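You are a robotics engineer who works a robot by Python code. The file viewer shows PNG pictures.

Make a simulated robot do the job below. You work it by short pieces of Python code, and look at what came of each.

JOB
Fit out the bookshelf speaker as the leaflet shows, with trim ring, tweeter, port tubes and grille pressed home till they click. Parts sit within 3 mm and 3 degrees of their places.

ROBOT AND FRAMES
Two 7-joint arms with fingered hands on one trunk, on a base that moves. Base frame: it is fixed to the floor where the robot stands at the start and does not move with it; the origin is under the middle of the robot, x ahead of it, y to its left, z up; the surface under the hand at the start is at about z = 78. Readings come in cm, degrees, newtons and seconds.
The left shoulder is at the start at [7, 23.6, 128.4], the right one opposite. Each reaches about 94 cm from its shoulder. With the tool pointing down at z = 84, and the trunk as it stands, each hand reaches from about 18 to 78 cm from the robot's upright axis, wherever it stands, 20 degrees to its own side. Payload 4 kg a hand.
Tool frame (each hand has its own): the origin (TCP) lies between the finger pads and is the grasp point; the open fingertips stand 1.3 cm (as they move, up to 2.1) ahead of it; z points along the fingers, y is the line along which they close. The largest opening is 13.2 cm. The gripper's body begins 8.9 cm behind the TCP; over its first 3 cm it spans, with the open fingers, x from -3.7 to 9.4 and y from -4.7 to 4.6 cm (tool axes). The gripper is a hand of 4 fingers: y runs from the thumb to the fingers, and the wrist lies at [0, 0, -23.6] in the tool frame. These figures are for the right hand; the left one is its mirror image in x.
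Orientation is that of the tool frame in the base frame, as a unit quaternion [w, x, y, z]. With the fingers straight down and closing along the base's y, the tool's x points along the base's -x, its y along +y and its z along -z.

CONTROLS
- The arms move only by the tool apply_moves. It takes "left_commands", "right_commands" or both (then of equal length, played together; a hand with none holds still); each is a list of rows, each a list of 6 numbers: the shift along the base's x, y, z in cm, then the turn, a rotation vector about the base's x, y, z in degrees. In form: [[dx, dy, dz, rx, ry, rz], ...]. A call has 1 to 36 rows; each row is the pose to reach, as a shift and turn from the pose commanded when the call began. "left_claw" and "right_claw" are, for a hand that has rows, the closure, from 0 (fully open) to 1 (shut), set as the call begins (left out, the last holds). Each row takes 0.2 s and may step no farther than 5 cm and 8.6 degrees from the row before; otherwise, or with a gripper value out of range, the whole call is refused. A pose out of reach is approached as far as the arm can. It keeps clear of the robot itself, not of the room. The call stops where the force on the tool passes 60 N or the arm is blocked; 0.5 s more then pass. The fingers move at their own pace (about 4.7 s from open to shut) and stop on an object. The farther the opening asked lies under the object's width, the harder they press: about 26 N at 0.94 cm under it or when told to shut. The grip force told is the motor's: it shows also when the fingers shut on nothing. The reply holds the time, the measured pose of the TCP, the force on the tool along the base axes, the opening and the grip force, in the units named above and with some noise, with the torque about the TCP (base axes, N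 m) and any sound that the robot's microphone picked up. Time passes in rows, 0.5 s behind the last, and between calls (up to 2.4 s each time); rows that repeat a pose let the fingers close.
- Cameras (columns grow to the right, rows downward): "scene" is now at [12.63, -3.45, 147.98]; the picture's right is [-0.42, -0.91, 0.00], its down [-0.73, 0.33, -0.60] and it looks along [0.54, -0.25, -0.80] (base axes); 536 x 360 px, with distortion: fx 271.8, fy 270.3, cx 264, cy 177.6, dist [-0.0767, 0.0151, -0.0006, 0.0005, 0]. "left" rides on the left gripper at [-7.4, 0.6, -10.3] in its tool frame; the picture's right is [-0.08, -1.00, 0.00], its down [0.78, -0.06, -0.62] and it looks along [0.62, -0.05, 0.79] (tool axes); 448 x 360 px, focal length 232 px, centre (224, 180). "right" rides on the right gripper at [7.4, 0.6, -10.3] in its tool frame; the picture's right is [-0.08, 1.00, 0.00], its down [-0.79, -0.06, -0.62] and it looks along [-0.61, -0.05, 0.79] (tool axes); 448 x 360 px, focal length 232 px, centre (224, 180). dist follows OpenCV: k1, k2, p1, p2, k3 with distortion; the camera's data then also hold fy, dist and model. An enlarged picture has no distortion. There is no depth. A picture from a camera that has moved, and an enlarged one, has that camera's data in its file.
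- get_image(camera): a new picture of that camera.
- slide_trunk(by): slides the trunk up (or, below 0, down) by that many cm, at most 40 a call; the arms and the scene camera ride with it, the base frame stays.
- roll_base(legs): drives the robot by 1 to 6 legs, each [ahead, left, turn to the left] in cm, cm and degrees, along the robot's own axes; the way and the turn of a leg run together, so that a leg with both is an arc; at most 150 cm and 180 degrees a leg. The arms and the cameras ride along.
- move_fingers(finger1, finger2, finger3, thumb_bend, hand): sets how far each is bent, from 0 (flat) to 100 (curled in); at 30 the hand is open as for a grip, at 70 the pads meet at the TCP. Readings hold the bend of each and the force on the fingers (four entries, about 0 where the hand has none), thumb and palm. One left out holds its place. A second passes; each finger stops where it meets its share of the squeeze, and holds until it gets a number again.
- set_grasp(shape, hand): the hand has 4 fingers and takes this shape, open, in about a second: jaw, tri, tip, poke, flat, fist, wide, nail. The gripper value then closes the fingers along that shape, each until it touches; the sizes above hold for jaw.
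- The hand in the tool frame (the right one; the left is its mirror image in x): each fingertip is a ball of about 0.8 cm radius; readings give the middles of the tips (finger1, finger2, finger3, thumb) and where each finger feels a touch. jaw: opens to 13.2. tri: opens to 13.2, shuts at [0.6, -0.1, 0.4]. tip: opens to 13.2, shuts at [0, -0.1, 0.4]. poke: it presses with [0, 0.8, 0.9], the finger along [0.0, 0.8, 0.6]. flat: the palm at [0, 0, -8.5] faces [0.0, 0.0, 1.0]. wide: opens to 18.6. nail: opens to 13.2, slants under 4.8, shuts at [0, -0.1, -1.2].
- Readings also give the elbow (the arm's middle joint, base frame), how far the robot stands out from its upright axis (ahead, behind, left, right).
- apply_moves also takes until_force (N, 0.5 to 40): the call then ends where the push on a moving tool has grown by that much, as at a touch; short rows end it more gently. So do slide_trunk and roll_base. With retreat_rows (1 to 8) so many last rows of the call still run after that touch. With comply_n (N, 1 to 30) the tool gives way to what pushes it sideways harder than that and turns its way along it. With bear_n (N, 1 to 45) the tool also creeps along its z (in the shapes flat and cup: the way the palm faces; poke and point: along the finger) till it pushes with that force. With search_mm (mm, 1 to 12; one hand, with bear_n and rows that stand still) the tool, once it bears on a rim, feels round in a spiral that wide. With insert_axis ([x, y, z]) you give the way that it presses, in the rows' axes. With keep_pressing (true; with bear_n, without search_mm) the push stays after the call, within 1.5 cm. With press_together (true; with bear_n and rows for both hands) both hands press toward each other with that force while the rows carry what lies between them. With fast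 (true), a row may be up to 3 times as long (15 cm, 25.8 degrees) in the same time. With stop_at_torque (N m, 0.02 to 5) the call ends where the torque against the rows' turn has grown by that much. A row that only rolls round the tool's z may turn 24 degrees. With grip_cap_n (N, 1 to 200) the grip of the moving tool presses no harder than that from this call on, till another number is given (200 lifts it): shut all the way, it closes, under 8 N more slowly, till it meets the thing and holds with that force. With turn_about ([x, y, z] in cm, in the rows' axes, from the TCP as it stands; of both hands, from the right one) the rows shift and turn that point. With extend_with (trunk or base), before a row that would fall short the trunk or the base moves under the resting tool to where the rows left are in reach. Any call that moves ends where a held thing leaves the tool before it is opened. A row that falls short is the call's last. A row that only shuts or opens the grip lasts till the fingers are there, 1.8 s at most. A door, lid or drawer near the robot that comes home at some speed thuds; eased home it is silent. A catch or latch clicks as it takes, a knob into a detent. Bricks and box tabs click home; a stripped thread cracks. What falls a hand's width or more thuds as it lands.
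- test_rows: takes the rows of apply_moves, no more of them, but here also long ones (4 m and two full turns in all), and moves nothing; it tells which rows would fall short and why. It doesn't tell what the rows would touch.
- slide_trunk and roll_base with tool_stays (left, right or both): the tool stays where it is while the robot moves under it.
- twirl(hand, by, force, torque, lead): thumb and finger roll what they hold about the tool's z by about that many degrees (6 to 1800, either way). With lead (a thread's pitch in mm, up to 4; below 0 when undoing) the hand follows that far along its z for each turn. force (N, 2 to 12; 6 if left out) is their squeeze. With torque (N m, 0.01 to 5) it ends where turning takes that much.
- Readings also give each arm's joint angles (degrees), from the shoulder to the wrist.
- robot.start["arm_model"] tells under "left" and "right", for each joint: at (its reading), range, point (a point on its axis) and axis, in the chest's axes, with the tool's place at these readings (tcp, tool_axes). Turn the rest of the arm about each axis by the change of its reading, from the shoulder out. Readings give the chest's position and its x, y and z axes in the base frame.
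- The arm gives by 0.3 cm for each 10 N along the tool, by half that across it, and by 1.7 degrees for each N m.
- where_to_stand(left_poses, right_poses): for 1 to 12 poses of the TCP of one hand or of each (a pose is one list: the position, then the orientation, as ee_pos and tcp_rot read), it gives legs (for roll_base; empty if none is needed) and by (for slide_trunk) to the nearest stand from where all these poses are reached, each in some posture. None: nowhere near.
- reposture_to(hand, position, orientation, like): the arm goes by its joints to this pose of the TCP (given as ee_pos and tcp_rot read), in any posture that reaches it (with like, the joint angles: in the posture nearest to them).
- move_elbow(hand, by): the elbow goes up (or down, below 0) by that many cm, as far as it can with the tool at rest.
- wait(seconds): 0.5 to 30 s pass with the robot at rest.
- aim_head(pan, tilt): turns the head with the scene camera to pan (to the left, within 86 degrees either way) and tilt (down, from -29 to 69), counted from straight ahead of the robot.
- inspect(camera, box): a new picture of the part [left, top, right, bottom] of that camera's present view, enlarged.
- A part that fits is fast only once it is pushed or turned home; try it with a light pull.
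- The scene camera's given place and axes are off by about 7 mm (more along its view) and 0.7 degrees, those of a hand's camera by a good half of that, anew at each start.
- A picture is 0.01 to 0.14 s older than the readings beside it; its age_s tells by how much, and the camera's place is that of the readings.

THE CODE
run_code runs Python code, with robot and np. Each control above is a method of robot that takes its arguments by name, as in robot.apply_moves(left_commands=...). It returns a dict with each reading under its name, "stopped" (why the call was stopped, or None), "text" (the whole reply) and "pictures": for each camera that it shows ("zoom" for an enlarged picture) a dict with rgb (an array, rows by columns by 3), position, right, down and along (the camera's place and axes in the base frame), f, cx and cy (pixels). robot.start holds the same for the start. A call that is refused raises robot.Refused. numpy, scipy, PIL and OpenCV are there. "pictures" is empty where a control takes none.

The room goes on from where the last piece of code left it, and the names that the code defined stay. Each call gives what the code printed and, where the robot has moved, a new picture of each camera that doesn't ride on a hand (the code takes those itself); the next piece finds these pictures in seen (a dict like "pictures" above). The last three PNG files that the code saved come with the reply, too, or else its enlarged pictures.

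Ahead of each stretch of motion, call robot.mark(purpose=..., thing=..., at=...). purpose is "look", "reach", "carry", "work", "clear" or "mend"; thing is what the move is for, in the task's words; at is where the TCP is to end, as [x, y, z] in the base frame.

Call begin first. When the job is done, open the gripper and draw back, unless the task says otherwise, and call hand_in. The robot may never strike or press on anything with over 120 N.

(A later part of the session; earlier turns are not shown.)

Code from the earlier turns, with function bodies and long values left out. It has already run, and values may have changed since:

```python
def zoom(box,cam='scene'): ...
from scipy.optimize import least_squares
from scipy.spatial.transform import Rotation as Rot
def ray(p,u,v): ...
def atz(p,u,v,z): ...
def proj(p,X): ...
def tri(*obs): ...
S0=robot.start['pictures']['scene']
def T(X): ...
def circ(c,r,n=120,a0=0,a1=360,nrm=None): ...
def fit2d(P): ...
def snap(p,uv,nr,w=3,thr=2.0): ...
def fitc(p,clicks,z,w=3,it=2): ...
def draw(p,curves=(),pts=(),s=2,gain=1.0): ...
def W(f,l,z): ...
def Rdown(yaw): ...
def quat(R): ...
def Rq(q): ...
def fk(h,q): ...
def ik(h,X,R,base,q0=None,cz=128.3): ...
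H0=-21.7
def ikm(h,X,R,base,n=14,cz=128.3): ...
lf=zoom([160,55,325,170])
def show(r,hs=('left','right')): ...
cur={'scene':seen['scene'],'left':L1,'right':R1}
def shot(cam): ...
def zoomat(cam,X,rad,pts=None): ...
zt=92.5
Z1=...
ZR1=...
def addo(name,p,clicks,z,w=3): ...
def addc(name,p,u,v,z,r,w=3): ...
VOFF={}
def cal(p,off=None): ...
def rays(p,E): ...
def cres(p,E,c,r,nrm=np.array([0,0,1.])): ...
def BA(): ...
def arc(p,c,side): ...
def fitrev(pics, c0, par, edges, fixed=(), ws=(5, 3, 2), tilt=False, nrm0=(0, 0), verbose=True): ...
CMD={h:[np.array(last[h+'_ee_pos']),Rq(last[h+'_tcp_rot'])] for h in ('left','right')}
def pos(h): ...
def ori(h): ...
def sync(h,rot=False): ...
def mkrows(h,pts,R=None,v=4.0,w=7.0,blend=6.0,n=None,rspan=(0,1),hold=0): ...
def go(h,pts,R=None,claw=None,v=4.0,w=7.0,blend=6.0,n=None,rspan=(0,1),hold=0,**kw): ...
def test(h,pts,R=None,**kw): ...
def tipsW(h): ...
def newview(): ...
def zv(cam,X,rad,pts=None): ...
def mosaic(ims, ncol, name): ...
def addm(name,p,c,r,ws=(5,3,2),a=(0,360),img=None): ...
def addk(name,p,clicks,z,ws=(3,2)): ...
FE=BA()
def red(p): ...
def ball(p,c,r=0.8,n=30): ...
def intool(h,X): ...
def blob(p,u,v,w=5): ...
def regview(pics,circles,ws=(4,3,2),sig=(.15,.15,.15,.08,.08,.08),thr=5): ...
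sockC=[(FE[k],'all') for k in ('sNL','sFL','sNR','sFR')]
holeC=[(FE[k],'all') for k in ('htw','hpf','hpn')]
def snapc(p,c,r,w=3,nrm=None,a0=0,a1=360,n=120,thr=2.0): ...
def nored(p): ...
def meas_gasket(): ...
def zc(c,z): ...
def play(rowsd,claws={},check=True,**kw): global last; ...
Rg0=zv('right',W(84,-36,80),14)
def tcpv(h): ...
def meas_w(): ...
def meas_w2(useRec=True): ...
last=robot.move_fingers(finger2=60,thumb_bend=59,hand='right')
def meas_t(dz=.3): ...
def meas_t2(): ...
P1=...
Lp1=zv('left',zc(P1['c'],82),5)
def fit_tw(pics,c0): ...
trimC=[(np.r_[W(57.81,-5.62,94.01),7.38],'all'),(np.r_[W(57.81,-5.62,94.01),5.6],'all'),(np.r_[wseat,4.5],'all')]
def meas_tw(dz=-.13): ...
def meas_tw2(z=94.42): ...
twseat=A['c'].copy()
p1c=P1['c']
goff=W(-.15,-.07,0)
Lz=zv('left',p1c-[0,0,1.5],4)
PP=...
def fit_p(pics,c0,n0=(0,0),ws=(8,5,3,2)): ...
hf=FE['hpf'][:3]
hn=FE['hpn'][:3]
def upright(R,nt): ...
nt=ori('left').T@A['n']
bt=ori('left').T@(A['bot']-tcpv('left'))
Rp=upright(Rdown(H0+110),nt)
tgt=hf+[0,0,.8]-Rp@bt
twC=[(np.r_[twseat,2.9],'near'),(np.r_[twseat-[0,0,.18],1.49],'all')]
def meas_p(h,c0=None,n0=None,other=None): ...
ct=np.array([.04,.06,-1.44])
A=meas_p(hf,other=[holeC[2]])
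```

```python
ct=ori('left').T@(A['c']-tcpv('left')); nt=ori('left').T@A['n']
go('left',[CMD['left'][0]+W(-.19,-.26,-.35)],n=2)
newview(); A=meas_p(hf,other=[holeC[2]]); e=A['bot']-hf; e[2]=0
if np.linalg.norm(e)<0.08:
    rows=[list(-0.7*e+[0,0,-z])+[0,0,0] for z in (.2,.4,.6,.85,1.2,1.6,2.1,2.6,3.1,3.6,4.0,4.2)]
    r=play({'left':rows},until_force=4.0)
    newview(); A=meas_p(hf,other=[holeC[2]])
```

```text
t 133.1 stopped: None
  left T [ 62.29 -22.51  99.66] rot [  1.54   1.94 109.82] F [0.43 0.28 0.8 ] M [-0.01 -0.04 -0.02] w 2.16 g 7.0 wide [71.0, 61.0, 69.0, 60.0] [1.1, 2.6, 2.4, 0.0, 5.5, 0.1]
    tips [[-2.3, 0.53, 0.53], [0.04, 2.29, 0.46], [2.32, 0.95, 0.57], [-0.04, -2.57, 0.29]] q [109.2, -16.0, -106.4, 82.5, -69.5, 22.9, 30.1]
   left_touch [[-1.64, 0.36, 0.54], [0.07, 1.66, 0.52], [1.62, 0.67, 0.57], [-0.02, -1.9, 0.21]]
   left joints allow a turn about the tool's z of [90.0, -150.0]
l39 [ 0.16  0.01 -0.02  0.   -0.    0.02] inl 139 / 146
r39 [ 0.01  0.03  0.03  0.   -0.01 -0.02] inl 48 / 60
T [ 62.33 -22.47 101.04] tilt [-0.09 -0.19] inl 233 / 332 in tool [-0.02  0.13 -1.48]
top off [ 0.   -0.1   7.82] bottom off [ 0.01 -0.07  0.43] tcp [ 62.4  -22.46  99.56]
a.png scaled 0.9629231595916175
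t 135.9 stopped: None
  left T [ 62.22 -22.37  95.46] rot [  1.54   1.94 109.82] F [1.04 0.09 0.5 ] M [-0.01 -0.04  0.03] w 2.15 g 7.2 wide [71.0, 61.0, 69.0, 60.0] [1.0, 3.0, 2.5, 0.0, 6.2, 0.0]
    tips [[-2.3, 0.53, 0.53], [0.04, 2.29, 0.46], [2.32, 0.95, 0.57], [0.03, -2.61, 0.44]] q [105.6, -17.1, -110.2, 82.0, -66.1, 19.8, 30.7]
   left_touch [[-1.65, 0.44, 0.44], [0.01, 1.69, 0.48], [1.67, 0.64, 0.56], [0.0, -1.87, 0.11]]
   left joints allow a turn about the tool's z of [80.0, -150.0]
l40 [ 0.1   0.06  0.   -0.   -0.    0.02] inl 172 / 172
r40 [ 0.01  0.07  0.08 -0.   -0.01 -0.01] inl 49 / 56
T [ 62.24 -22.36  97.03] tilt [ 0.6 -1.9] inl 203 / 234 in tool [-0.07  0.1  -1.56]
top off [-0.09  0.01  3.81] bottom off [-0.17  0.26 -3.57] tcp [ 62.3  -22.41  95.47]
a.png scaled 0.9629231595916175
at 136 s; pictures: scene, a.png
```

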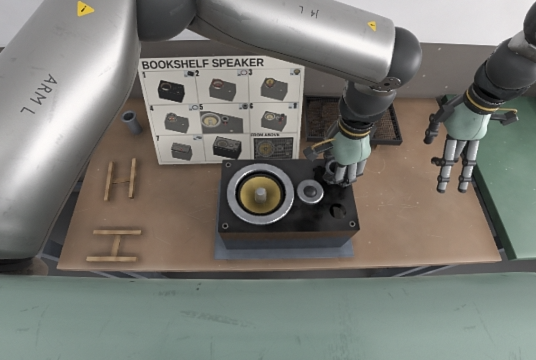

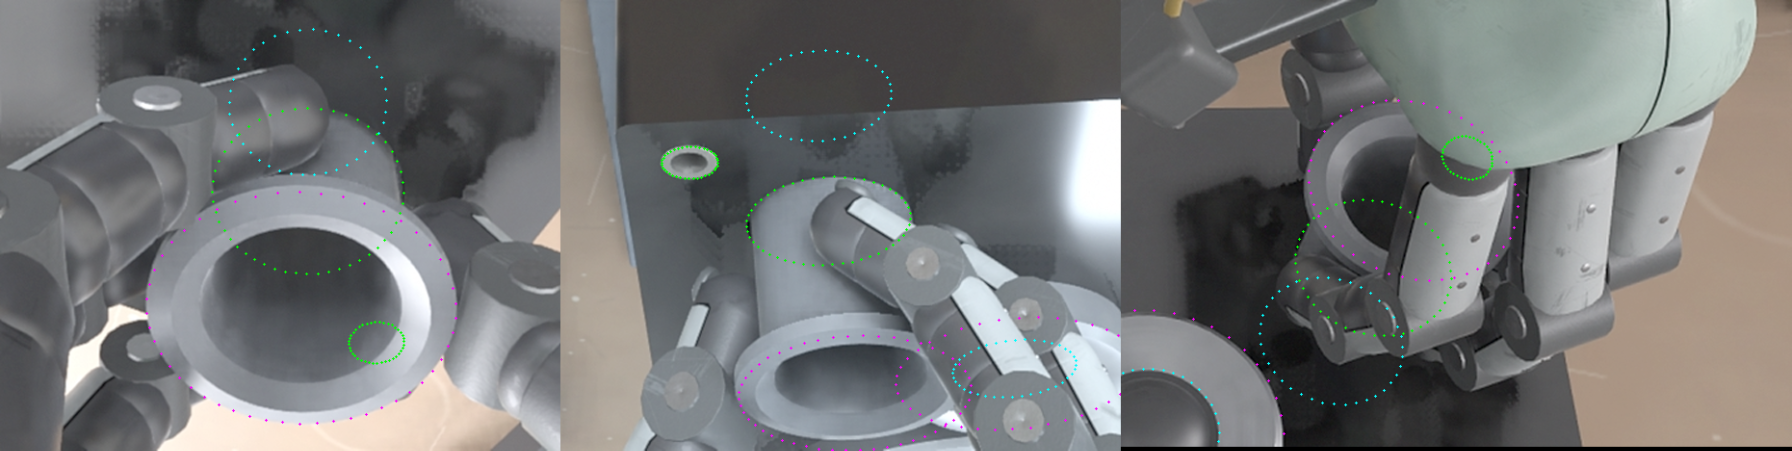

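```python
def meas_p2(h,other,z=.55):
    c0=h+[0,0,z]; Rh=zv('right',W(60,-20,94),7); Lh=zv('left',W(57.8,-21,93.2),9.5); Lt=zv('left',twseat,3.5)
    regview([Lh,Lt],twC+trimC[:1]+sockC[2:]+other,ws=(8,5,3,2),thr=10); regview([Rh],[sockC[3]]+twC[:1],ws=(5,3,2))
    Lz=zv('left',c0,3.5); Rz=zv('right',c0,3.8)
    A=fitrev([Lz,Rz],c0,dict(ro=2.37,ri=1.57,zt=c0[2],zi=c0[2]-.3,zb=c0[2]-.42),[('ro','zt','far',[0]),('ri','zi','near',[0]),('ro','zb','near'),('ro','zt','near',[1])],fixed=('ri',),ws=(6,4,3,2),tilt=True)
    print('off',T(A['c']-h),'gap',A['P']['zb']-h[2],'tcp',T(tcpv('left')-h)); mosaic(A['ims'],2,'a.png'); return A
def release_port(h,yaw,other):
    CMD['left'][0]=tcpv('left')
    play({'left':[[0,0,-.3,0,0,0]]*7},{'left':0.70})
    newview(); A=meas_p2(h,other)
    assert A['c'][2]-h[2]<0.8
    robot.mark(purpose='work',thing='port tube',at=list(zc(h,95.2)))
    CMD['left'][0]=tcpv('left'); R=Rdown(H0+yaw)
    go('left',[zc(h,95.85)+R@[0,.15,0]],R,n=2)
    play({'left':[[0]*6]},{'left':0.865},grip_cap_n=200)
    newview(); return meas_p2(h,other)
A=release_port(hf,110,[holeC[2]])
```

```text
t 137.7 stopped: None
  left T [ 62.17 -22.49  95.13] rot [  1.54   1.94 109.82] F [ 0.87 -0.3  -0.3 ] M [0.01 0.02 0.02] w 5.99 g 0.0 wide [53.0, 52.0, 53.0, 51.0] [0.1, 0.0, 0.1, 0.0, 0.0, 0.0]
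    tips [[-2.33, 3.61, 0.45], [-0.07, 3.71, 0.52], [2.22, 3.66, 0.5], [0.03, -4.16, 0.4]] q [105.2, -17.2, -110.5, 81.8, -65.9, 19.7, 30.6]
   left_mean force [0.15, 0.11, -0.29]
   right_mean force [-0.07, -0.07, -0.07]
   left joints allow a turn about the tool's z of [80.0, -150.0]
l41 [ 0.16 -0.03 -0.04 -0.04  0.04  0.04] inl 196 / 197
r41 [ 0.02  0.1   0.14  0.01 -0.02 -0.  ] inl 54 / 55
T [ 62.32 -22.41  93.69] tilt [ 0.1  -0.65] {'ro': 2.35, 'ri': 1.57, 'zt': 93.69, 'zi': 93.33, 'zb': 93.39} inl 292 / 302
off [-0.   -0.04  0.47] gap 0.16520707180056604 tcp [ 0.01 -0.05  1.96]
t 138.6 stopped: None
  left T [ 62.03 -22.33  95.76] rot [  0.23  -0.5  109.75] F [ 0.5  -0.45  0.7 ] M [ 0.   -0.03 -0.01] w 5.62 g 0.1 wide [53.0, 53.0, 53.0, 53.0] [0.0, 0.0, 0.1, 0.1, 0.1, 0.1]
    tips [[-2.33, 3.61, 0.45], [-0.07, 3.71, 0.52], [2.22, 3.66, 0.5], [-0.01, -3.83, 0.43]] q [106.5, -18.1, -110.1, 82.8, -67.0, 18.4, 32.2]
   left joints allow a turn about the tool's z of [70.0, -140.0]
t 140.0 stopped: None
  left T [ 62.02 -22.35  95.78] rot [  0.23  -0.5  109.75] F [-0.2 -0.3  0.4] M [ 0.03 -0.01  0.02] w 2.59 g 0.2 wide [63.0, 63.0, 63.0, 62.0] [0.0, 0.0, 0.0, 0.1, 0.0, 0.0]
    tips [[-2.38, 2.05, 0.49], [-0.02, 2.02, 0.54], [2.33, 1.95, 0.49], [0.02, -2.15, 0.27]] q [106.5, -18.2, -110.1, 82.7, -67.1, 18.5, 32.2]
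   left_mean force [-0.01, -0.02, 0.12]
   right_mean force [-0.13, 0.04, 0.09]
   left joints allow a turn about the tool's z of [70.0, -140.0]
l42 [ 0.08 -0.04  0.01 -0.01 -0.02  0.04] inl 191 / 191
r42 [ 0.02  0.1   0.13  0.03 -0.03 -0.04] inl 54 / 61
T [ 62.34 -22.41  93.72] tilt [ 0.06 -1.31] {'ro': 2.36, 'ri': 1.57, 'zt': 93.72, 'zi': 93.32, 'zb': 93.41} inl 239 / 250
off [ 0.01 -0.03  0.5 ] gap 0.18577104593768468 tcp [-0.17 -0.12  2.57]
at 140 s; pictures: scene, a.png
```

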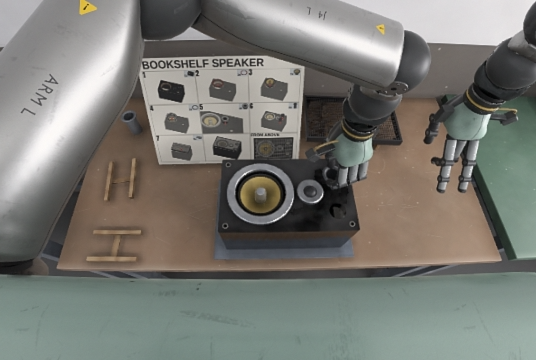

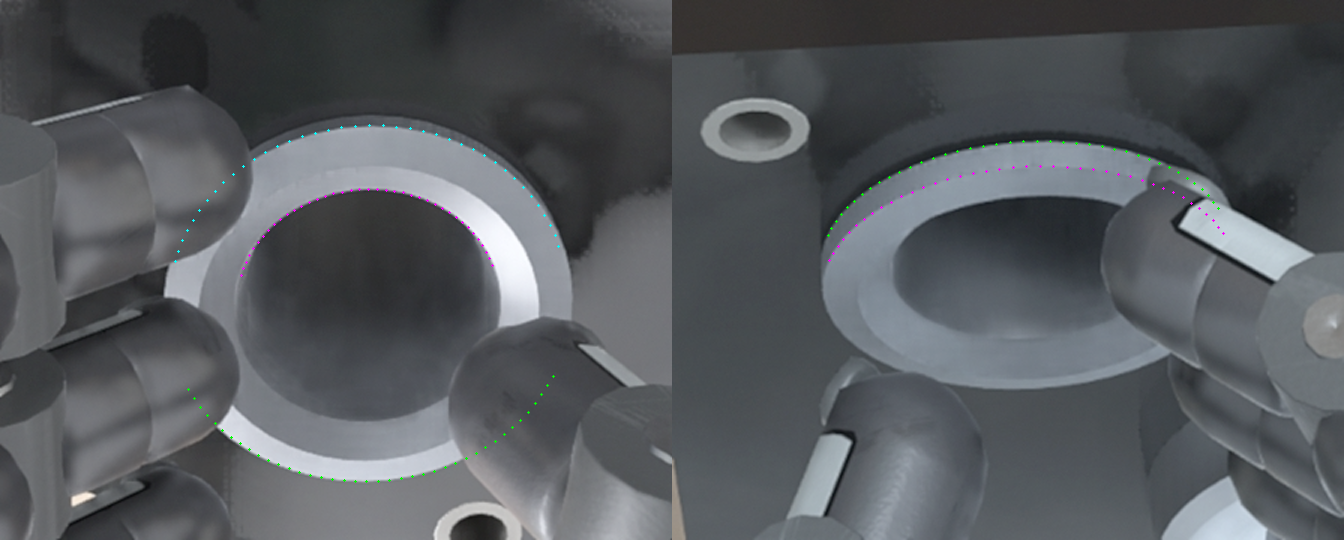

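```python
rows=[list(W(.03,.03,-z))+[0,0,0] for z in [.3]+list(np.arange(.5,2.2,.15))]
r=play({'left':rows},until_force=24.0)
newview(); A=meas_p2(hf,[holeC[2]],.4)
```

```text
t 142.8 stopped: stopped in row 11 (left hand): the force on the tool changed by as much as was asked; the commanded pose now lies on the row's line, as far along as the tool got
  left T [ 62.17 -22.46  95.18] rot [ -0.03  -0.55 109.92] F [ 0.28 -0.97  5.3 ] M [-0.03  0.07 -0.01] w 2.42 g 0.0 wide [63.0, 63.0, 62.0, 63.0] [0.0, 4.7, 0.1, 0.0, 0.8, 0.1]
    tips [[-2.34, 2.05, 0.56], [-0.02, 2.02, 0.54], [2.36, 2.09, 0.55], [-0.05, -2.33, 0.43]] q [105.8, -18.3, -110.4, 82.5, -66.9, 17.7, 32.1]
   left_touch [None, [0.08, 1.92, 1.5], None, [0.17, -2.58, 1.49]]
   left joints allow a turn about the tool's z of [60.0, -140.0]
   heard snap
   stopped in row 11 (left hand) the force on the tool changed by as much as was asked; the commanded pose now lies on the row's line, as far along as the tool got
l43 [ 0.22 -0.13  0.07  0.01 -0.01  0.04] inl 190 / 190
r43 [ 0.    0.09  0.12  0.03 -0.02 -0.03] inl 49 / 57
T [ 62.34 -22.39  93.64] tilt [ 0.87 -2.03] {'ro': 2.36, 'ri': 1.57, 'zt': 93.64, 'zi': 93.23, 'zb': 93.33} inl 223 / 242
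off [ 0.02 -0.02  0.42] gap 0.10486485667345846 tcp [-0.12 -0.09  1.99]
at 143 s; pictures: scene, a.png
```

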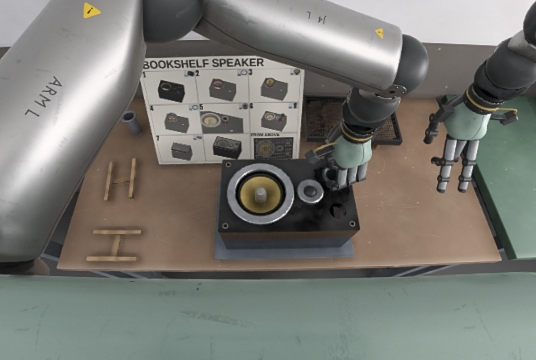

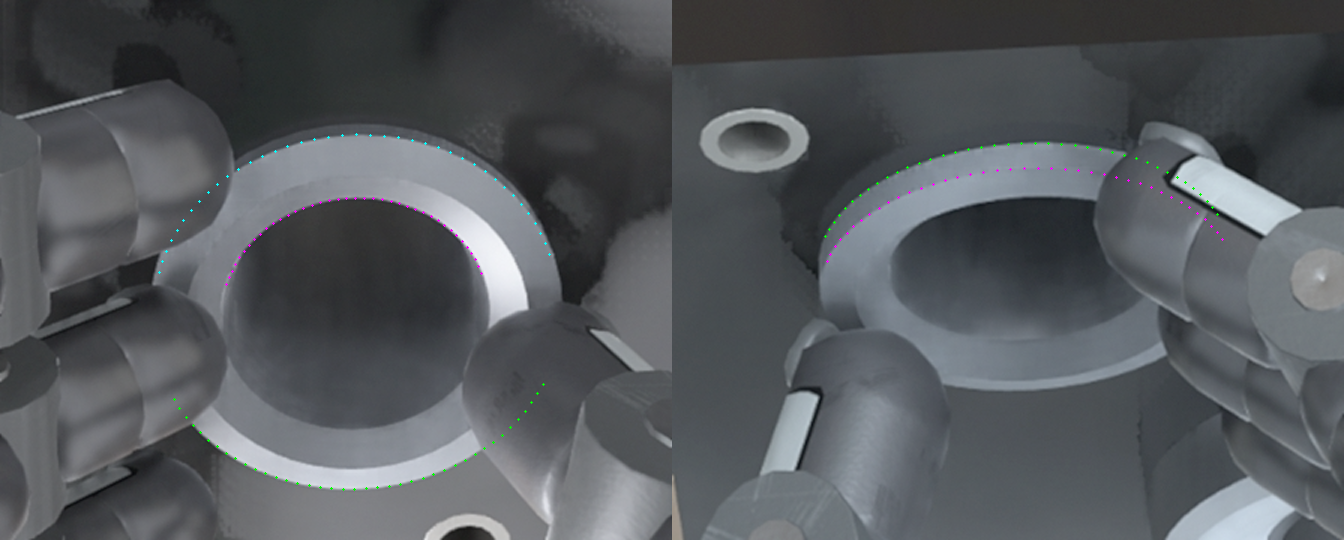

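```python
S0['cam']='scene'; S0['view']='s0'; lf['cam']='scene'; lf['view']='s0'
X,e=tri((cal(lf),44,43),(cal(cur['scene']),137,58)); print('leaflet top left',T(X),e, T(atz(cal(lf),88,329,78)))
p2=fitc(cal(Z1['port2']),[(270,76),(318,110),(193,132),(240,166)],85.3); print(T(p2['c']),p2['r'])
p2c=p2['c']; assert T(X)[1]<26
robot.mark(purpose='reach',thing='port tube',at=list(zc(p2c,83.9)))
CMD['left'][0]=tcpv('left')-[0,0,.15]
goff=W(0,0,0)
go('left',[CMD['left'][0]+[0,0,3.5],W(69,34.5,98),zc(p2c,88.7)+goff],Rdown(H0+90),claw=0.645,blend=11)
newview(); Lz=zv('left',p2c-[0,0,2.5],5)
A=fit_p([Lz],p2c,ws=(14,8,5,3,2)); print(T(tcpv('left')),T(CMD['left'][0]))
mosaic([draw(cal(cur['left'])),A['ims'][0]],2,'a.png')
```

```text
leaflet top left [ 90.86  25.27 103.47] [0.1, 0.1] [74.9  24.81 78.  ]
[87.77 34.41 85.3 ] 2.39430025390794
t 148.2 stopped: None
  left T [87.48 34.64 88.82] rot [-0.2  -0.3  89.94] F [-0.32 -0.02 -0.3 ] M [ 0.04 -0.01  0.01] w 6.54 g 0.0 wide [50.0, 50.0, 50.0, 50.0] [0.1, 0.0, 0.1, 0.0, 0.0, 0.1]
    tips [[-2.27, 4.14, 0.52], [-0.04, 4.07, 0.52], [2.34, 4.12, 0.54], [0.0, -4.17, 0.42]] q [93.5, 29.5, -126.1, 45.2, -65.8, 25.6, -69.2]
   left joints allow a turn about the tool's z of [110.0, -260.0]
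T [87.58 34.63 85.25] tilt [ 0.09 -0.01] inl 209 / 218 in tool [-0.05 -0.15  3.58]
[87.4  34.57 88.84] [87.77 34.41 88.7 ]
at 148 s; pictures: scene, a.png
```

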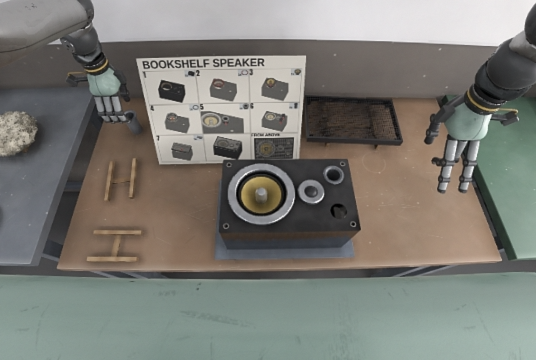

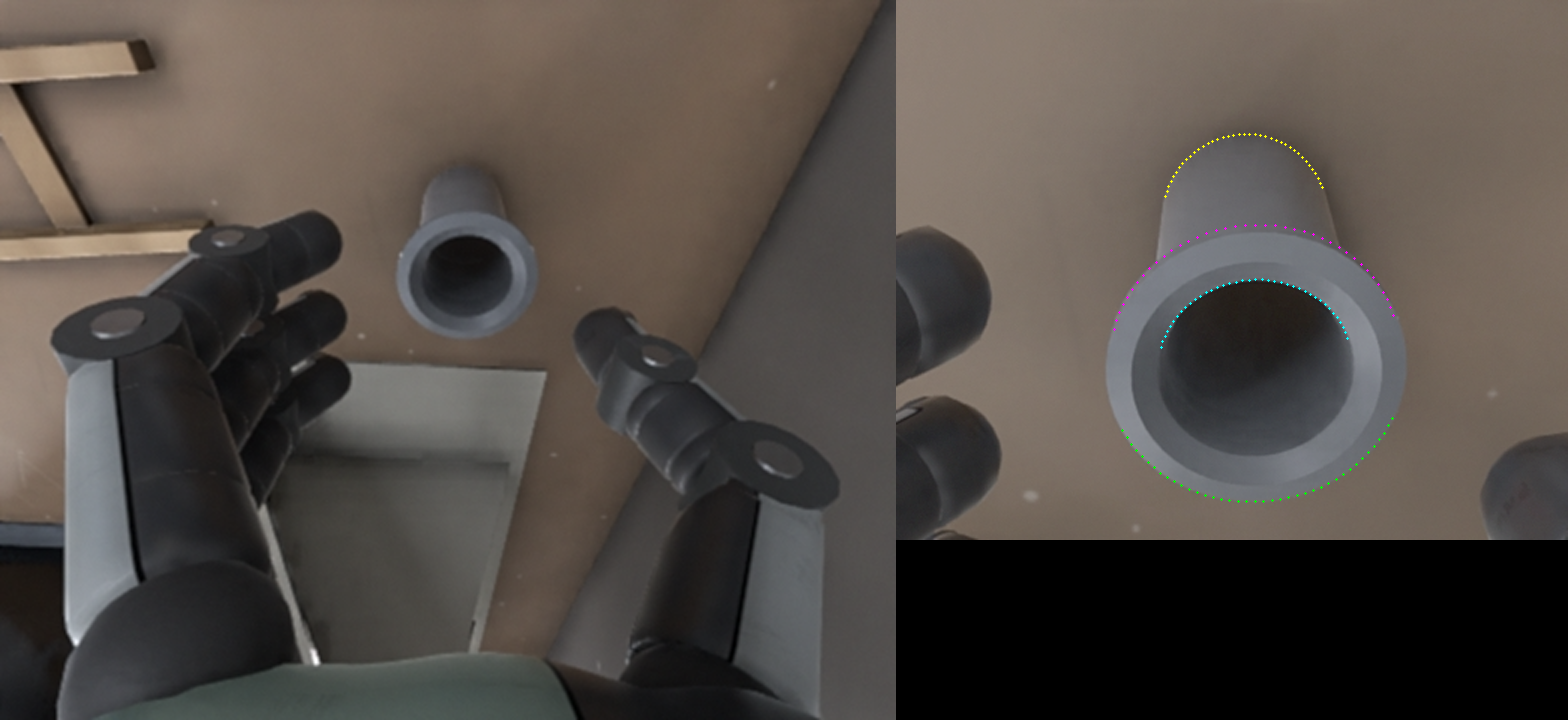

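```python
go('left',[CMD['left'][0]+ori('left')@[-.07,-.15,5.03]],v=2)
r=play({'left':[[0]*6]*2},{'left':1.0},grip_cap_n=10)
newview(); c0=tcpv('left')+ori('left')@[0,0,-1.45]
A=fit_p([zv('left',c0,0,np.r_[circ(c0,3),circ(c0-[0,0,8],2.3)])],c0)
mosaic([draw(cal(cur['left'])),A['ims'][0]],2,'b.png')
ct=ori('left').T@(A['c']-tcpv('left')); nt=ori('left').T@A['n']; bt=ori('left').T@(A['bot']-tcpv('left'))
assert last['left_finger forces'][4]>3.5 and np.hypot(*A['n'][:2])<0.08 and abs(ct[2]+1.45)<.3
Rp=upright(Rdown(H0+90),nt); tgt=hn+[0,0,.8]-Rp@bt
robot.mark(purpose='carry',thing='port tube',at=list(zc(hn,95)))
r=go('left',[CMD['left'][0]+[0,0,5],W(68,34.5,102),zc(tgt,102),tgt],Rp,v=3.5,blend=9,rspan=(.1,.9))
newview(); pfC=[(np.r_[hf+[0,0,.35],2.36],'far')]
A=meas_p(hn,other=[])
```

```text
t 149.9 stopped: None
  left T [87.64 34.47 83.8 ] rot [-0.08 -0.27 89.94] F [0.85 0.02 0.7 ] M [0.02 0.02 0.  ] w 6.54 g 0.1 wide [50.0, 50.0, 50.0, 50.0] [0.0, 0.0, 0.1, 0.1, 0.0, 0.1]
    tips [[-2.27, 4.14, 0.52], [-0.04, 4.07, 0.52], [2.34, 4.12, 0.54], [0.0, -4.17, 0.42]] q [87.0, 25.7, -127.5, 37.4, -61.3, 27.8, -69.6]
   left joints allow a turn about the tool's z of [110.0, -260.0]
t 153.2 stopped: None
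  left T [87.63 34.45 83.79] rot [-0.08 -0.27 89.94] F [ 0.54 -0.54  0.5 ] M [-0.03  0.01 -0.02] w 2.34 g 10.4 wide [70.0, 61.0, 71.0, 59.0] [2.2, 3.1, 2.1, 0.0, 7.5, 0.0]
    tips [[-2.34, 0.87, 0.53], [-0.01, 2.29, 0.45], [2.26, 0.72, 0.55], [-0.03, -2.66, 0.33]] q [87.0, 25.7, -127.5, 37.4, -61.3, 27.7, -69.6]
   left_mean force [-0.07, 0.01, 0.1]
   left_touch [[-1.74, 0.49, 0.48], [-0.03, 1.67, 0.49], [1.67, 0.51, 0.44], [-0.03, -1.9, 0.25]]
   right_mean force [0.05, -0.1, 0.05]
   left joints allow a turn about the tool's z of [110.0, -260.0]
T [87.67 34.48 85.23] tilt [-2.89  0.02] inl 209 / 216 in tool [-0.1   0.11 -1.44]
t 159.1 stopped: None
  left T [ 53.16 -22.52 100.  ] rot [ 2.16  1.58 90.08] F [ 0.04  0.45 -0.3 ] M [ 0.    0.02 -0.02] w 2.27 g 10.0 wide [70.0, 61.0, 70.0, 59.0] [2.3, 3.8, 1.9, 0.0, 7.8, 0.0]
    tips [[-2.34, 0.87, 0.53], [-0.01, 2.29, 0.45], [2.26, 0.72, 0.55], [-0.03, -2.66, 0.33]] q [112.3, -17.5, -102.3, 96.9, -67.5, 20.9, 26.4]
   left_touch [[-1.72, 0.56, 0.46], [0.02, 1.72, 0.5], [1.74, 0.5, 0.48], [0.07, -1.87, 0.18]]
   left joints allow a turn about the tool's z of [70.0, -150.0]
l46 [ 0.22 -0.11  0.11  0.01 -0.02  0.03] inl 139 / 151
r46 [-0.02  0.03  0.2   0.01 -0.03 -0.05] inl 37 / 38
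T [ 53.23 -22.47 101.44] tilt [-0.22 -0.75] inl 192 / 213 in tool [-0.09  0.11 -1.44]
top off [-0.11 -0.08  8.22] bottom off [-0.09  0.02  0.83] tcp [ 53.29 -22.56  99.99]
a.png scaled 0.9629231595916175
at 159 s; pictures: scene, b.png, a.png
```

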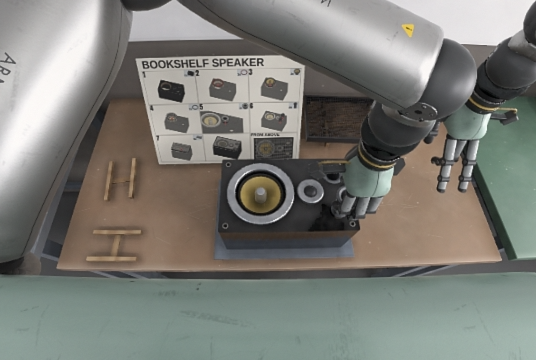

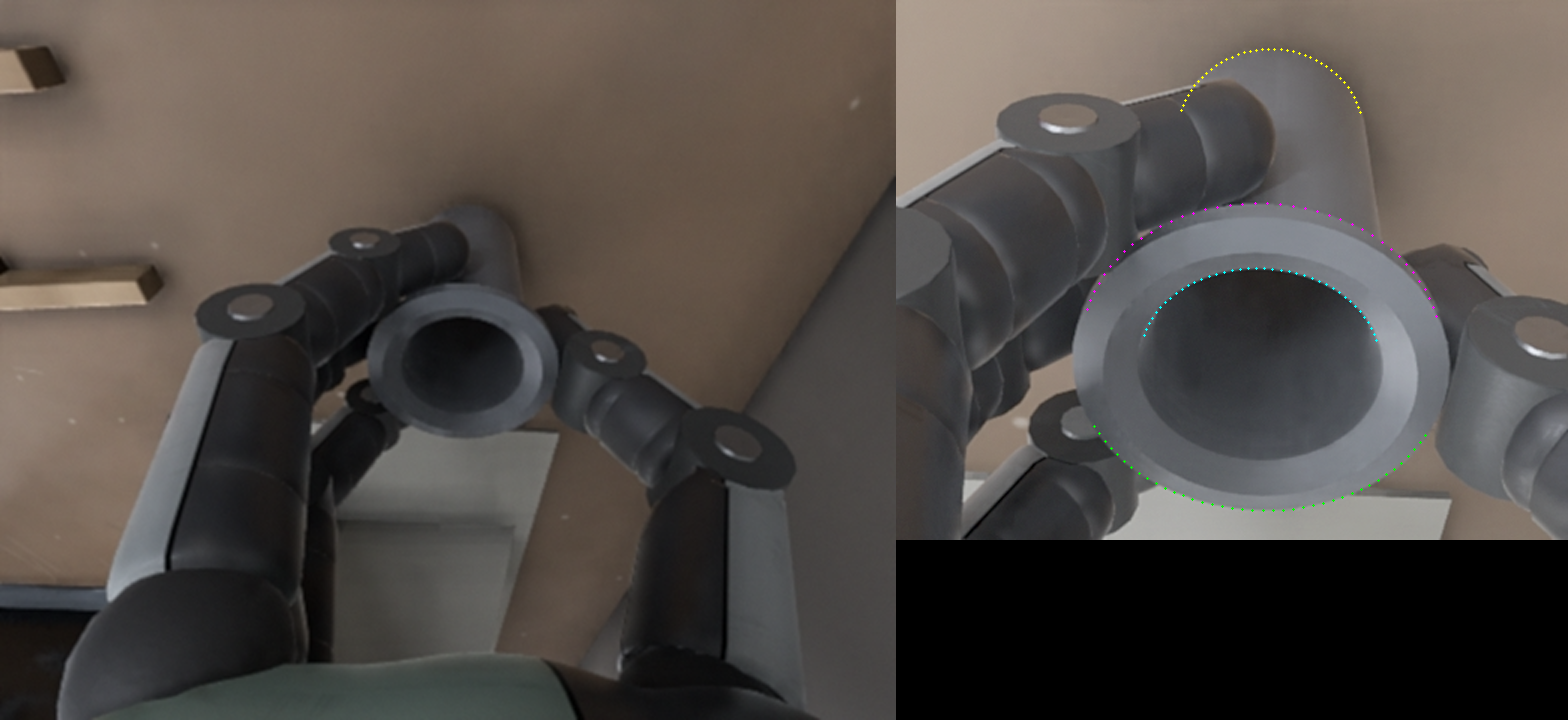

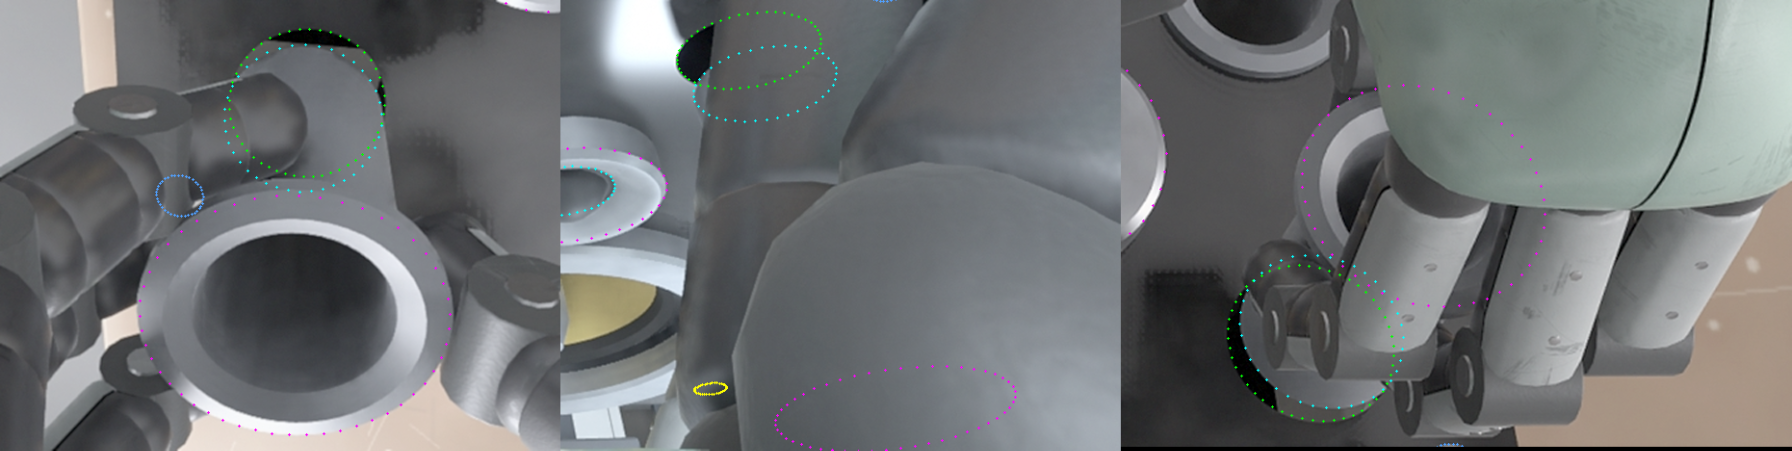

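```python
ct=ori('left').T@(A['c']-tcpv('left')); nt=ori('left').T@A['n']
go('left',[CMD['left'][0]+W(.09,-.02,-.4)],n=1)
newview(); A=meas_p(hn,other=[]); e=A['bot']-hn; e[2]=0
if np.linalg.norm(e)<0.09:
    rows=[list(-0.7*e+[0,0,-z])+[0,0,0] for z in (.2,.4,.6,.85,1.2,1.6,2.1,2.6,3.1,3.6,4.0,4.2)]
    r=play({'left':rows},until_force=4.0)
    newview(); A=meas_p(hn,other=[])
```

```text
t 160.3 stopped: None
  left T [ 53.31 -22.51  99.73] rot [ 2.16  1.58 90.08] F [ 0.07 -0.19 -0.1 ] M [-0.01  0.04 -0.03] w 2.27 g 9.8 wide [70.0, 61.0, 70.0, 59.0] [2.4, 4.2, 1.9, 0.0, 8.2, 0.0]
    tips [[-2.34, 0.87, 0.53], [-0.01, 2.29, 0.45], [2.26, 0.72, 0.55], [-0.03, -2.66, 0.33]] q [111.9, -17.5, -102.8, 96.8, -67.3, 20.5, 26.1]
   left_touch [[-1.73, 0.49, 0.51], [0.02, 1.72, 0.56], [1.74, 0.44, 0.47], [-0.02, -1.96, 0.17]]
   left joints allow a turn about the tool's z of [70.0, -150.0]
l47 [ 0.21 -0.02 -0.08  0.01 -0.    0.03] inl 145 / 152
r47 [-0.05  0.07  0.22  0.01 -0.04 -0.03] inl 38 / 38
T [ 53.4  -22.43 101.07] tilt [-0.19 -0.64] inl 198 / 222 in tool [-0.1   0.12 -1.45]
top off [ 0.05 -0.04  7.85] bottom off [0.08 0.05 0.46] tcp [ 53.46 -22.52  99.62]
a.png scaled 0.9629231595916175
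at 160 s; pictures: scene, a.png
```

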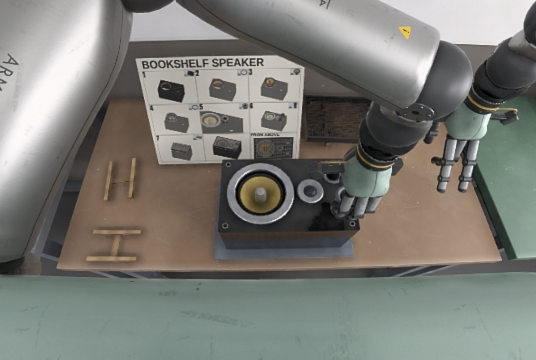

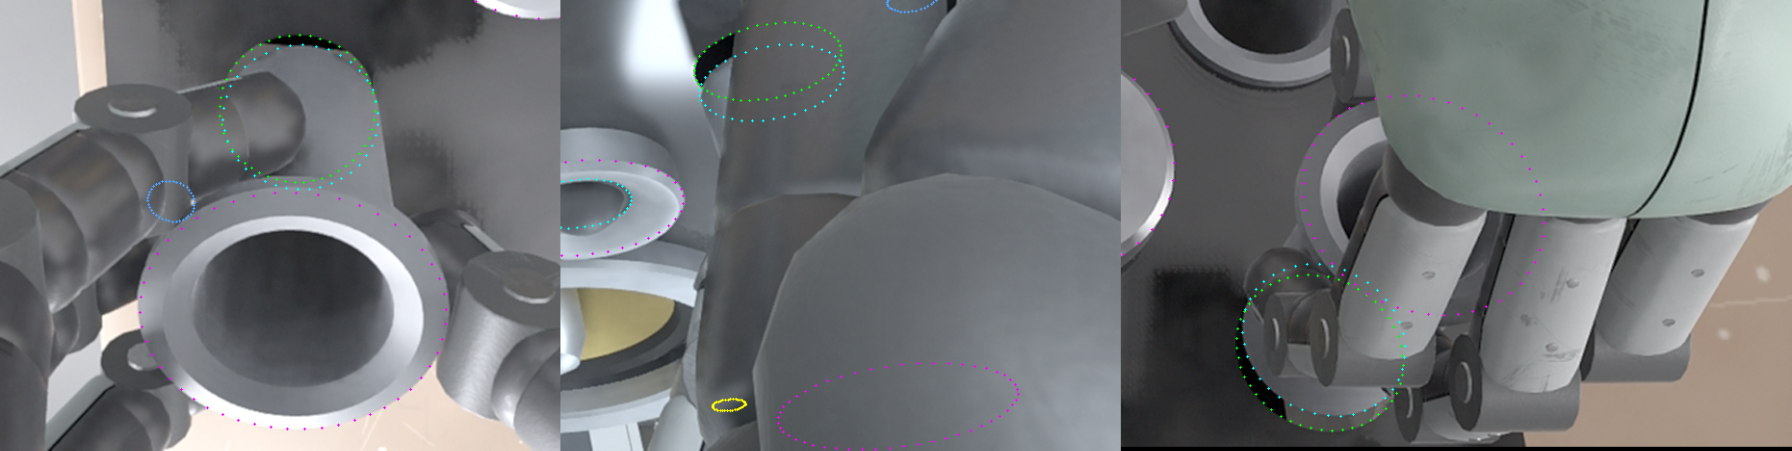

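```python
rows=[list(-0.7*e+[0,0,-z])+[0,0,0] for z in (.15,.35,.55,.8,1.2,1.6,2.1,2.6,3.1,3.6,4.0,4.2)]
r=play({'left':rows},until_force=4.0)
newview(); A=meas_p(hn,other=[])
def meas_p2(h,other,z=.5):
    c0=h+[0,0,z]; Lh=zv('left',W(57.8,-21,93.2),9.5); Lt=zv('left',twseat,3.5)
    regview([Lh,Lt],twC+trimC[:1]+sockC[2:]+other,ws=(8,5,3,2),thr=10)
    Lz=zv('left',c0,3.5); Rz=zv('right',c0,3.8)
    A=fitrev([Lz],c0,dict(ro=2.38,ri=1.57,zt=c0[2],zi=c0[2]-.37),[('ro','zt','all'),('ri','zi','near')],fixed=('ri','ro'),ws=(6,4,3,2))
    print('off',T(A['c']-h),'tcp',T(tcpv('left')-h)); mosaic(A['ims']+[draw(Rz,s=1.5,gain=1.3)],2,'a.png'); return A
if not r['stopped']: A=release_port(hn,90,[])
```

```text
t 163.0 stopped: None
  left T [ 53.32 -22.39  95.24] rot [ 2.16  1.58 90.08] F [-0.72 -0.07  0.3 ] M [-0.   -0.02  0.  ] w 2.27 g 9.9 wide [70.0, 61.0, 70.0, 59.0] [2.2, 4.2, 1.8, 0.0, 8.2, 0.0]
    tips [[-2.34, 0.87, 0.53], [-0.01, 2.29, 0.45], [2.26, 0.72, 0.55], [-0.03, -2.66, 0.33]] q [107.5, -18.9, -107.0, 95.7, -65.0, 16.3, 25.8]
   left_touch [[-1.67, 0.56, 0.49], [0.0, 1.75, 0.43], [1.78, 0.44, 0.44], [0.0, -1.92, 0.22]]
   left joints allow a turn about the tool's z of [50.0, -150.0]
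l48 [ 0.12 -0.04  0.11  0.01 -0.02  0.03] inl 143 / 147
r48 [-0.05  0.07  0.2   0.   -0.03 -0.02] inl 37 / 37
T [ 53.39 -22.34  96.88] tilt [ 0.86 -0.48] inl 168 / 178 in tool [-0.14  0.08 -1.48]
top off [0.04 0.06 3.67] bottom off [-0.07  0.12 -3.72] tcp [ 53.41 -22.47  95.4 ]
a.png scaled 0.9629231595916175
t 164.9 stopped: None
  left T [ 53.28 -22.64  95.18] rot [ 2.16  1.58 90.08] F [-0.3  0.2  0.3] M [ 0.02 -0.    0.01] w 5.91 g 0.1 wide [53.0, 53.0, 53.0, 51.0] [0.1, 0.0, 0.0, 0.1, 0.1, 0.1]
    tips [[-2.34, 3.54, 0.46], [-0.1, 3.73, 0.51], [2.31, 3.55, 0.5], [0.03, -4.04, 0.35]] q [107.3, -19.2, -107.2, 95.4, -64.8, 16.2, 25.7]
   left_mean force [0.1, -0.24, -0.22]
   right_mean force [0.08, -0.13, -0.27]
   left joints allow a turn about the tool's z of [50.0, -150.0]
l49 [ 0.07  0.04  0.01  0.   -0.02  0.04] inl 150 / 156
T [ 53.34 -22.32  93.8 ] tilt [0. 0.] {'ro': 2.38, 'ri': 1.57, 'zt': 93.8, 'zi': 93.59} inl 128 / 128
off [-0.01  0.08  0.58] tcp [ 0.07 -0.17  1.96]
t 165.7 stopped: None
  left T [ 52.95 -22.24  95.74] rot [ 0.32 -0.33 90.1 ] F [-0.3  -0.33  0.5 ] M [-0.    0.03 -0.02] w 5.62 g 0.1 wide [53.0, 53.0, 53.0, 53.0] [0.0, 0.0, 0.0, 0.0, 0.1, 0.0]
    tips [[-2.34, 3.54, 0.46], [-0.05, 3.61, 0.46], [2.31, 3.55, 0.5], [-0.05, -3.84, 0.41]] q [108.6, -19.3, -106.2, 97.7, -65.8, 14.4, 27.9]
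   left joints allow a turn about the tool's z of [50.0, -150.0]
t 167.3 stopped: None
  left T [ 52.94 -22.22  95.71] rot [ 0.3 -0.2 90.1] F [ 0.33 -0.3  -0.2 ] M [ 0.02 -0.01 -0.02] w 2.4 g 0.1 wide [64.0, 64.0, 64.0, 63.0] [0.1, 0.0, 0.0, 0.0, 0.0, 0.1]
    tips [[-2.34, 1.86, 0.52], [-0.01, 1.72, 0.5], [2.32, 1.78, 0.48], [0.09, -1.76, 0.23]] q [108.6, -19.4, -106.2, 97.6, -65.8, 14.5, 27.9]
   left_mean force [-0.11, -0.1, -0.11]
   right_mean force [0.0, 0.14, -0.04]
   left joints allow a turn about the tool's z of [50.0, -150.0]
l50 [ 0.08  0.   -0.02  0.   -0.02  0.04] inl 149 / 155
T [ 53.34 -22.33  93.79] tilt [0. 0.] {'ro': 2.38, 'ri': 1.57, 'zt': 93.79, 'zi': 93.59} inl 103 / 106
off [-0.01  0.07  0.57] tcp [-0.22  0.02  2.63]
at 167 s; pictures: scene, a.png
```

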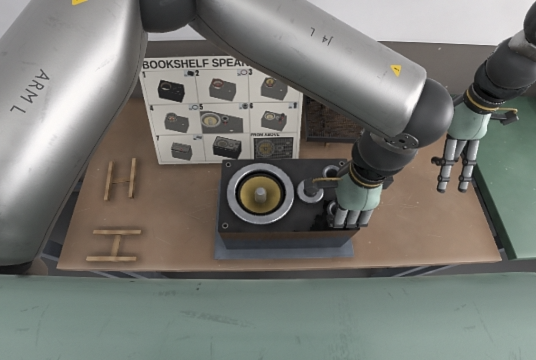

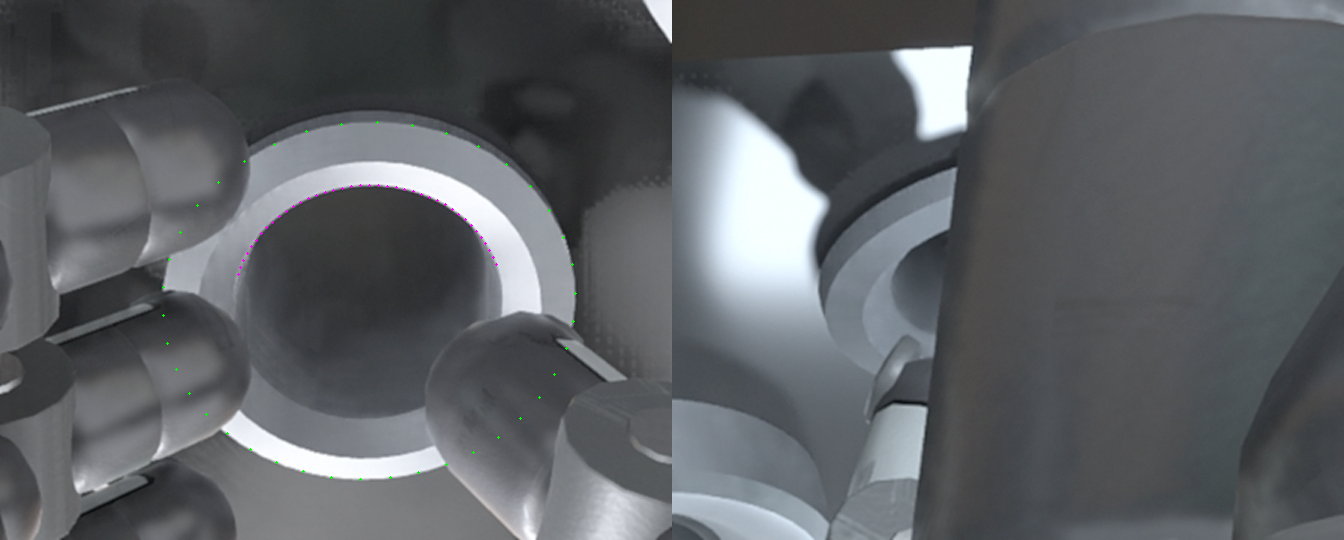

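```python
rows=[list(W(.08,.0,-z))+[0,0,0] for z in [.1,.25,.4]+list(np.arange(.55,2.3,.15))]
r=play({'left':rows},{'left':0.847},until_force=24.0)
newview(); A=meas_p2(hn,[],.42)
```

```text
t 170.4 stopped: stopped in row 13 (left hand): the force on the tool changed by as much as was asked; the commanded pose now lies on the row's line, as far along as the tool got
  left T [ 53.08 -22.31  95.25] rot [ 0.5   0.1  89.68] F [-0.54 -0.54  7.4 ] M [ 0.02  0.16 -0.01] w 2.74 g 0.1 wide [61.0, 62.0, 62.0, 61.0] [0.0, 7.9, 0.0, 0.0, 0.0, 0.1]
    tips [[-2.36, 2.23, 0.49], [-0.05, 2.09, 0.66], [2.38, 2.22, 0.43], [-0.02, -2.44, 0.42]] q [107.7, -19.4, -106.7, 97.1, -65.4, 14.1, 27.3]
   left_touch [None, [0.16, 2.04, 1.57], None, None]
   left joints allow a turn about the tool's z of [50.0, -150.0]
   heard snap
   stopped in row 13 (left hand) the force on the tool changed by as much as was asked; the commanded pose now lies on the row's line, as far along as the tool got
l51 [ 0.13 -0.    0.01  0.   -0.02  0.02] inl 145 / 151
T [ 53.34 -22.33  93.66] tilt [ 0. -0.] {'ro': 2.38, 'ri': 1.57, 'zt': 93.66, 'zi': 93.46} inl 110 / 112
off [-0.01  0.07  0.44] tcp [-0.2   0.02  2.09]
at 170 s; pictures: scene, a.png
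```

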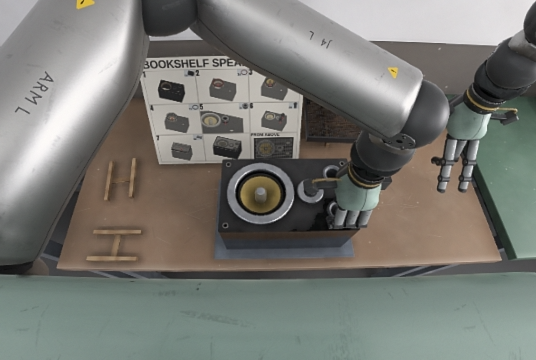

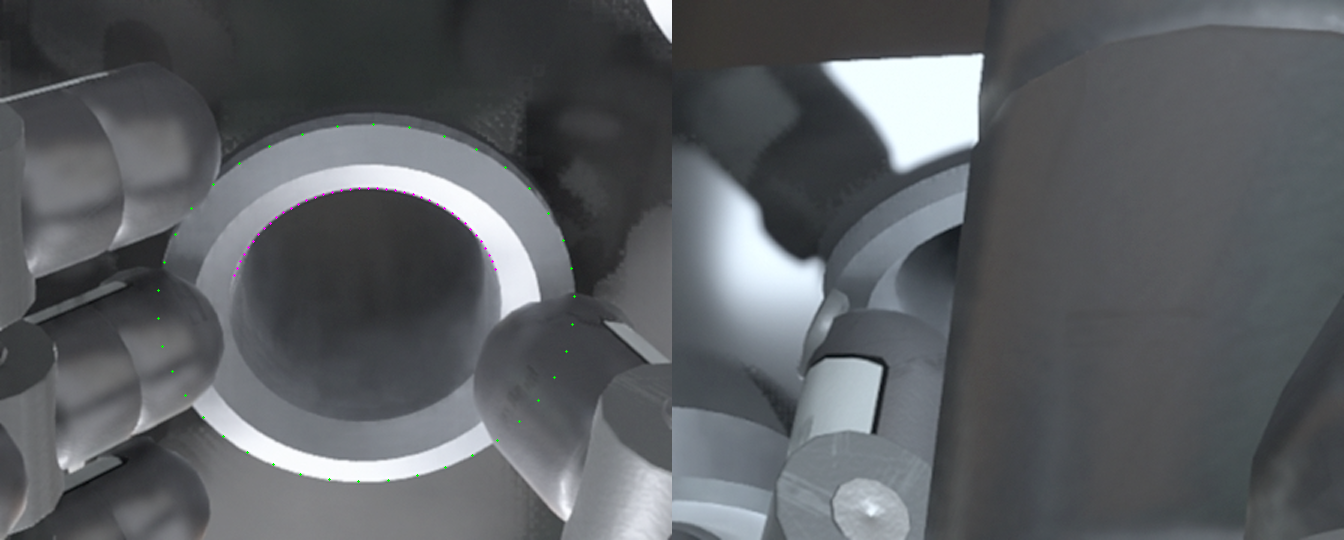

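```python
robot.mark(purpose='clear',thing='port tube',at=list(W(58,17,97)))
CMD['left'][0]=tcpv('left')-[0,0,.2]
go('left',[CMD['left'][0]+[0,0,4],W(58,17,97)],claw=0.3,blend=5)
newview()
Rg1=zv('right',W(85,-42,81),12); Sg=zv('scene',W(88,-33,81),17.5); Sc=zv('scene',W(57.8,-11.6,93.2),12)
ScL=zv('scene',W(57.4,-3,zt),10); ScR=zv('scene',W(57.4,-19,zt),10); regview([ScL,ScR],sockC)
Rh=zv('right',W(60,-20,94),7); regview([Rh],[sockC[3]]+twC[:1],ws=(5,3,2))
q=cal(Z1['grille'])
print([(T(X),e) for X,e in (tri((q,491,246),(cal(Rg0),6.5,203.5),(cal(ZR1['grilleR']),47,241)),tri((q,483,263),(cal(Rg0),9.5,180.5),(cal(ZR1['grilleR']),51,215)))])
for u,v in [(85,58),(446,71),(491,246),(92,233)]: print(T(atz(q,u,v,81.8)))
mosaic([draw(Sg,s=1.6,gain=1.8),draw(Rg1,gain=1.6),draw(Sc,s=1.6),draw(cur['left'],s=1.6)],2,'a.png')
```

```text
t 173.8 stopped: None
  left T [57.97 17.13 96.88] rot [ 0.2  -0.35 89.94] F [-0.48 -0.41 -0.4 ] M [-0.03  0.02 -0.03] w 13.13 g 0.0 wide [30.0, 31.0, 31.0, 30.0] [0.0, 0.1, 0.0, 0.0, 0.0, 0.0]
    tips [[-2.31, 7.29, 0.53], [0.03, 7.35, 0.58], [2.31, 7.26, 0.6], [0.08, -7.44, 0.44]] q [117.1, 48.5, -123.2, 136.5, -69.2, 3.2, -6.3]
   left joints allow a turn about the tool's z of [160.0, -180.0]
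s52 [-0.09  0.12 -0.07 -0.04 -0.02 -0.01] inl 24 / 54
r52 [-0.05  0.09  0.23  0.03 -0.03  0.01] inl 80 / 82
[(array([ 79.8 , -49.19,  82.35]), [0.06, 0.0, 0.06]), (array([ 79.32, -49.07,  80.96]), [0.12, 0.07, 0.15])]
[ 99.21 -20.92  81.8 ]
[ 97.71 -50.5   81.8 ]
[ 80.14 -49.57  81.8 ]
[ 81.49 -19.88  81.8 ]
at 174 s; pictures: scene, a.png
```

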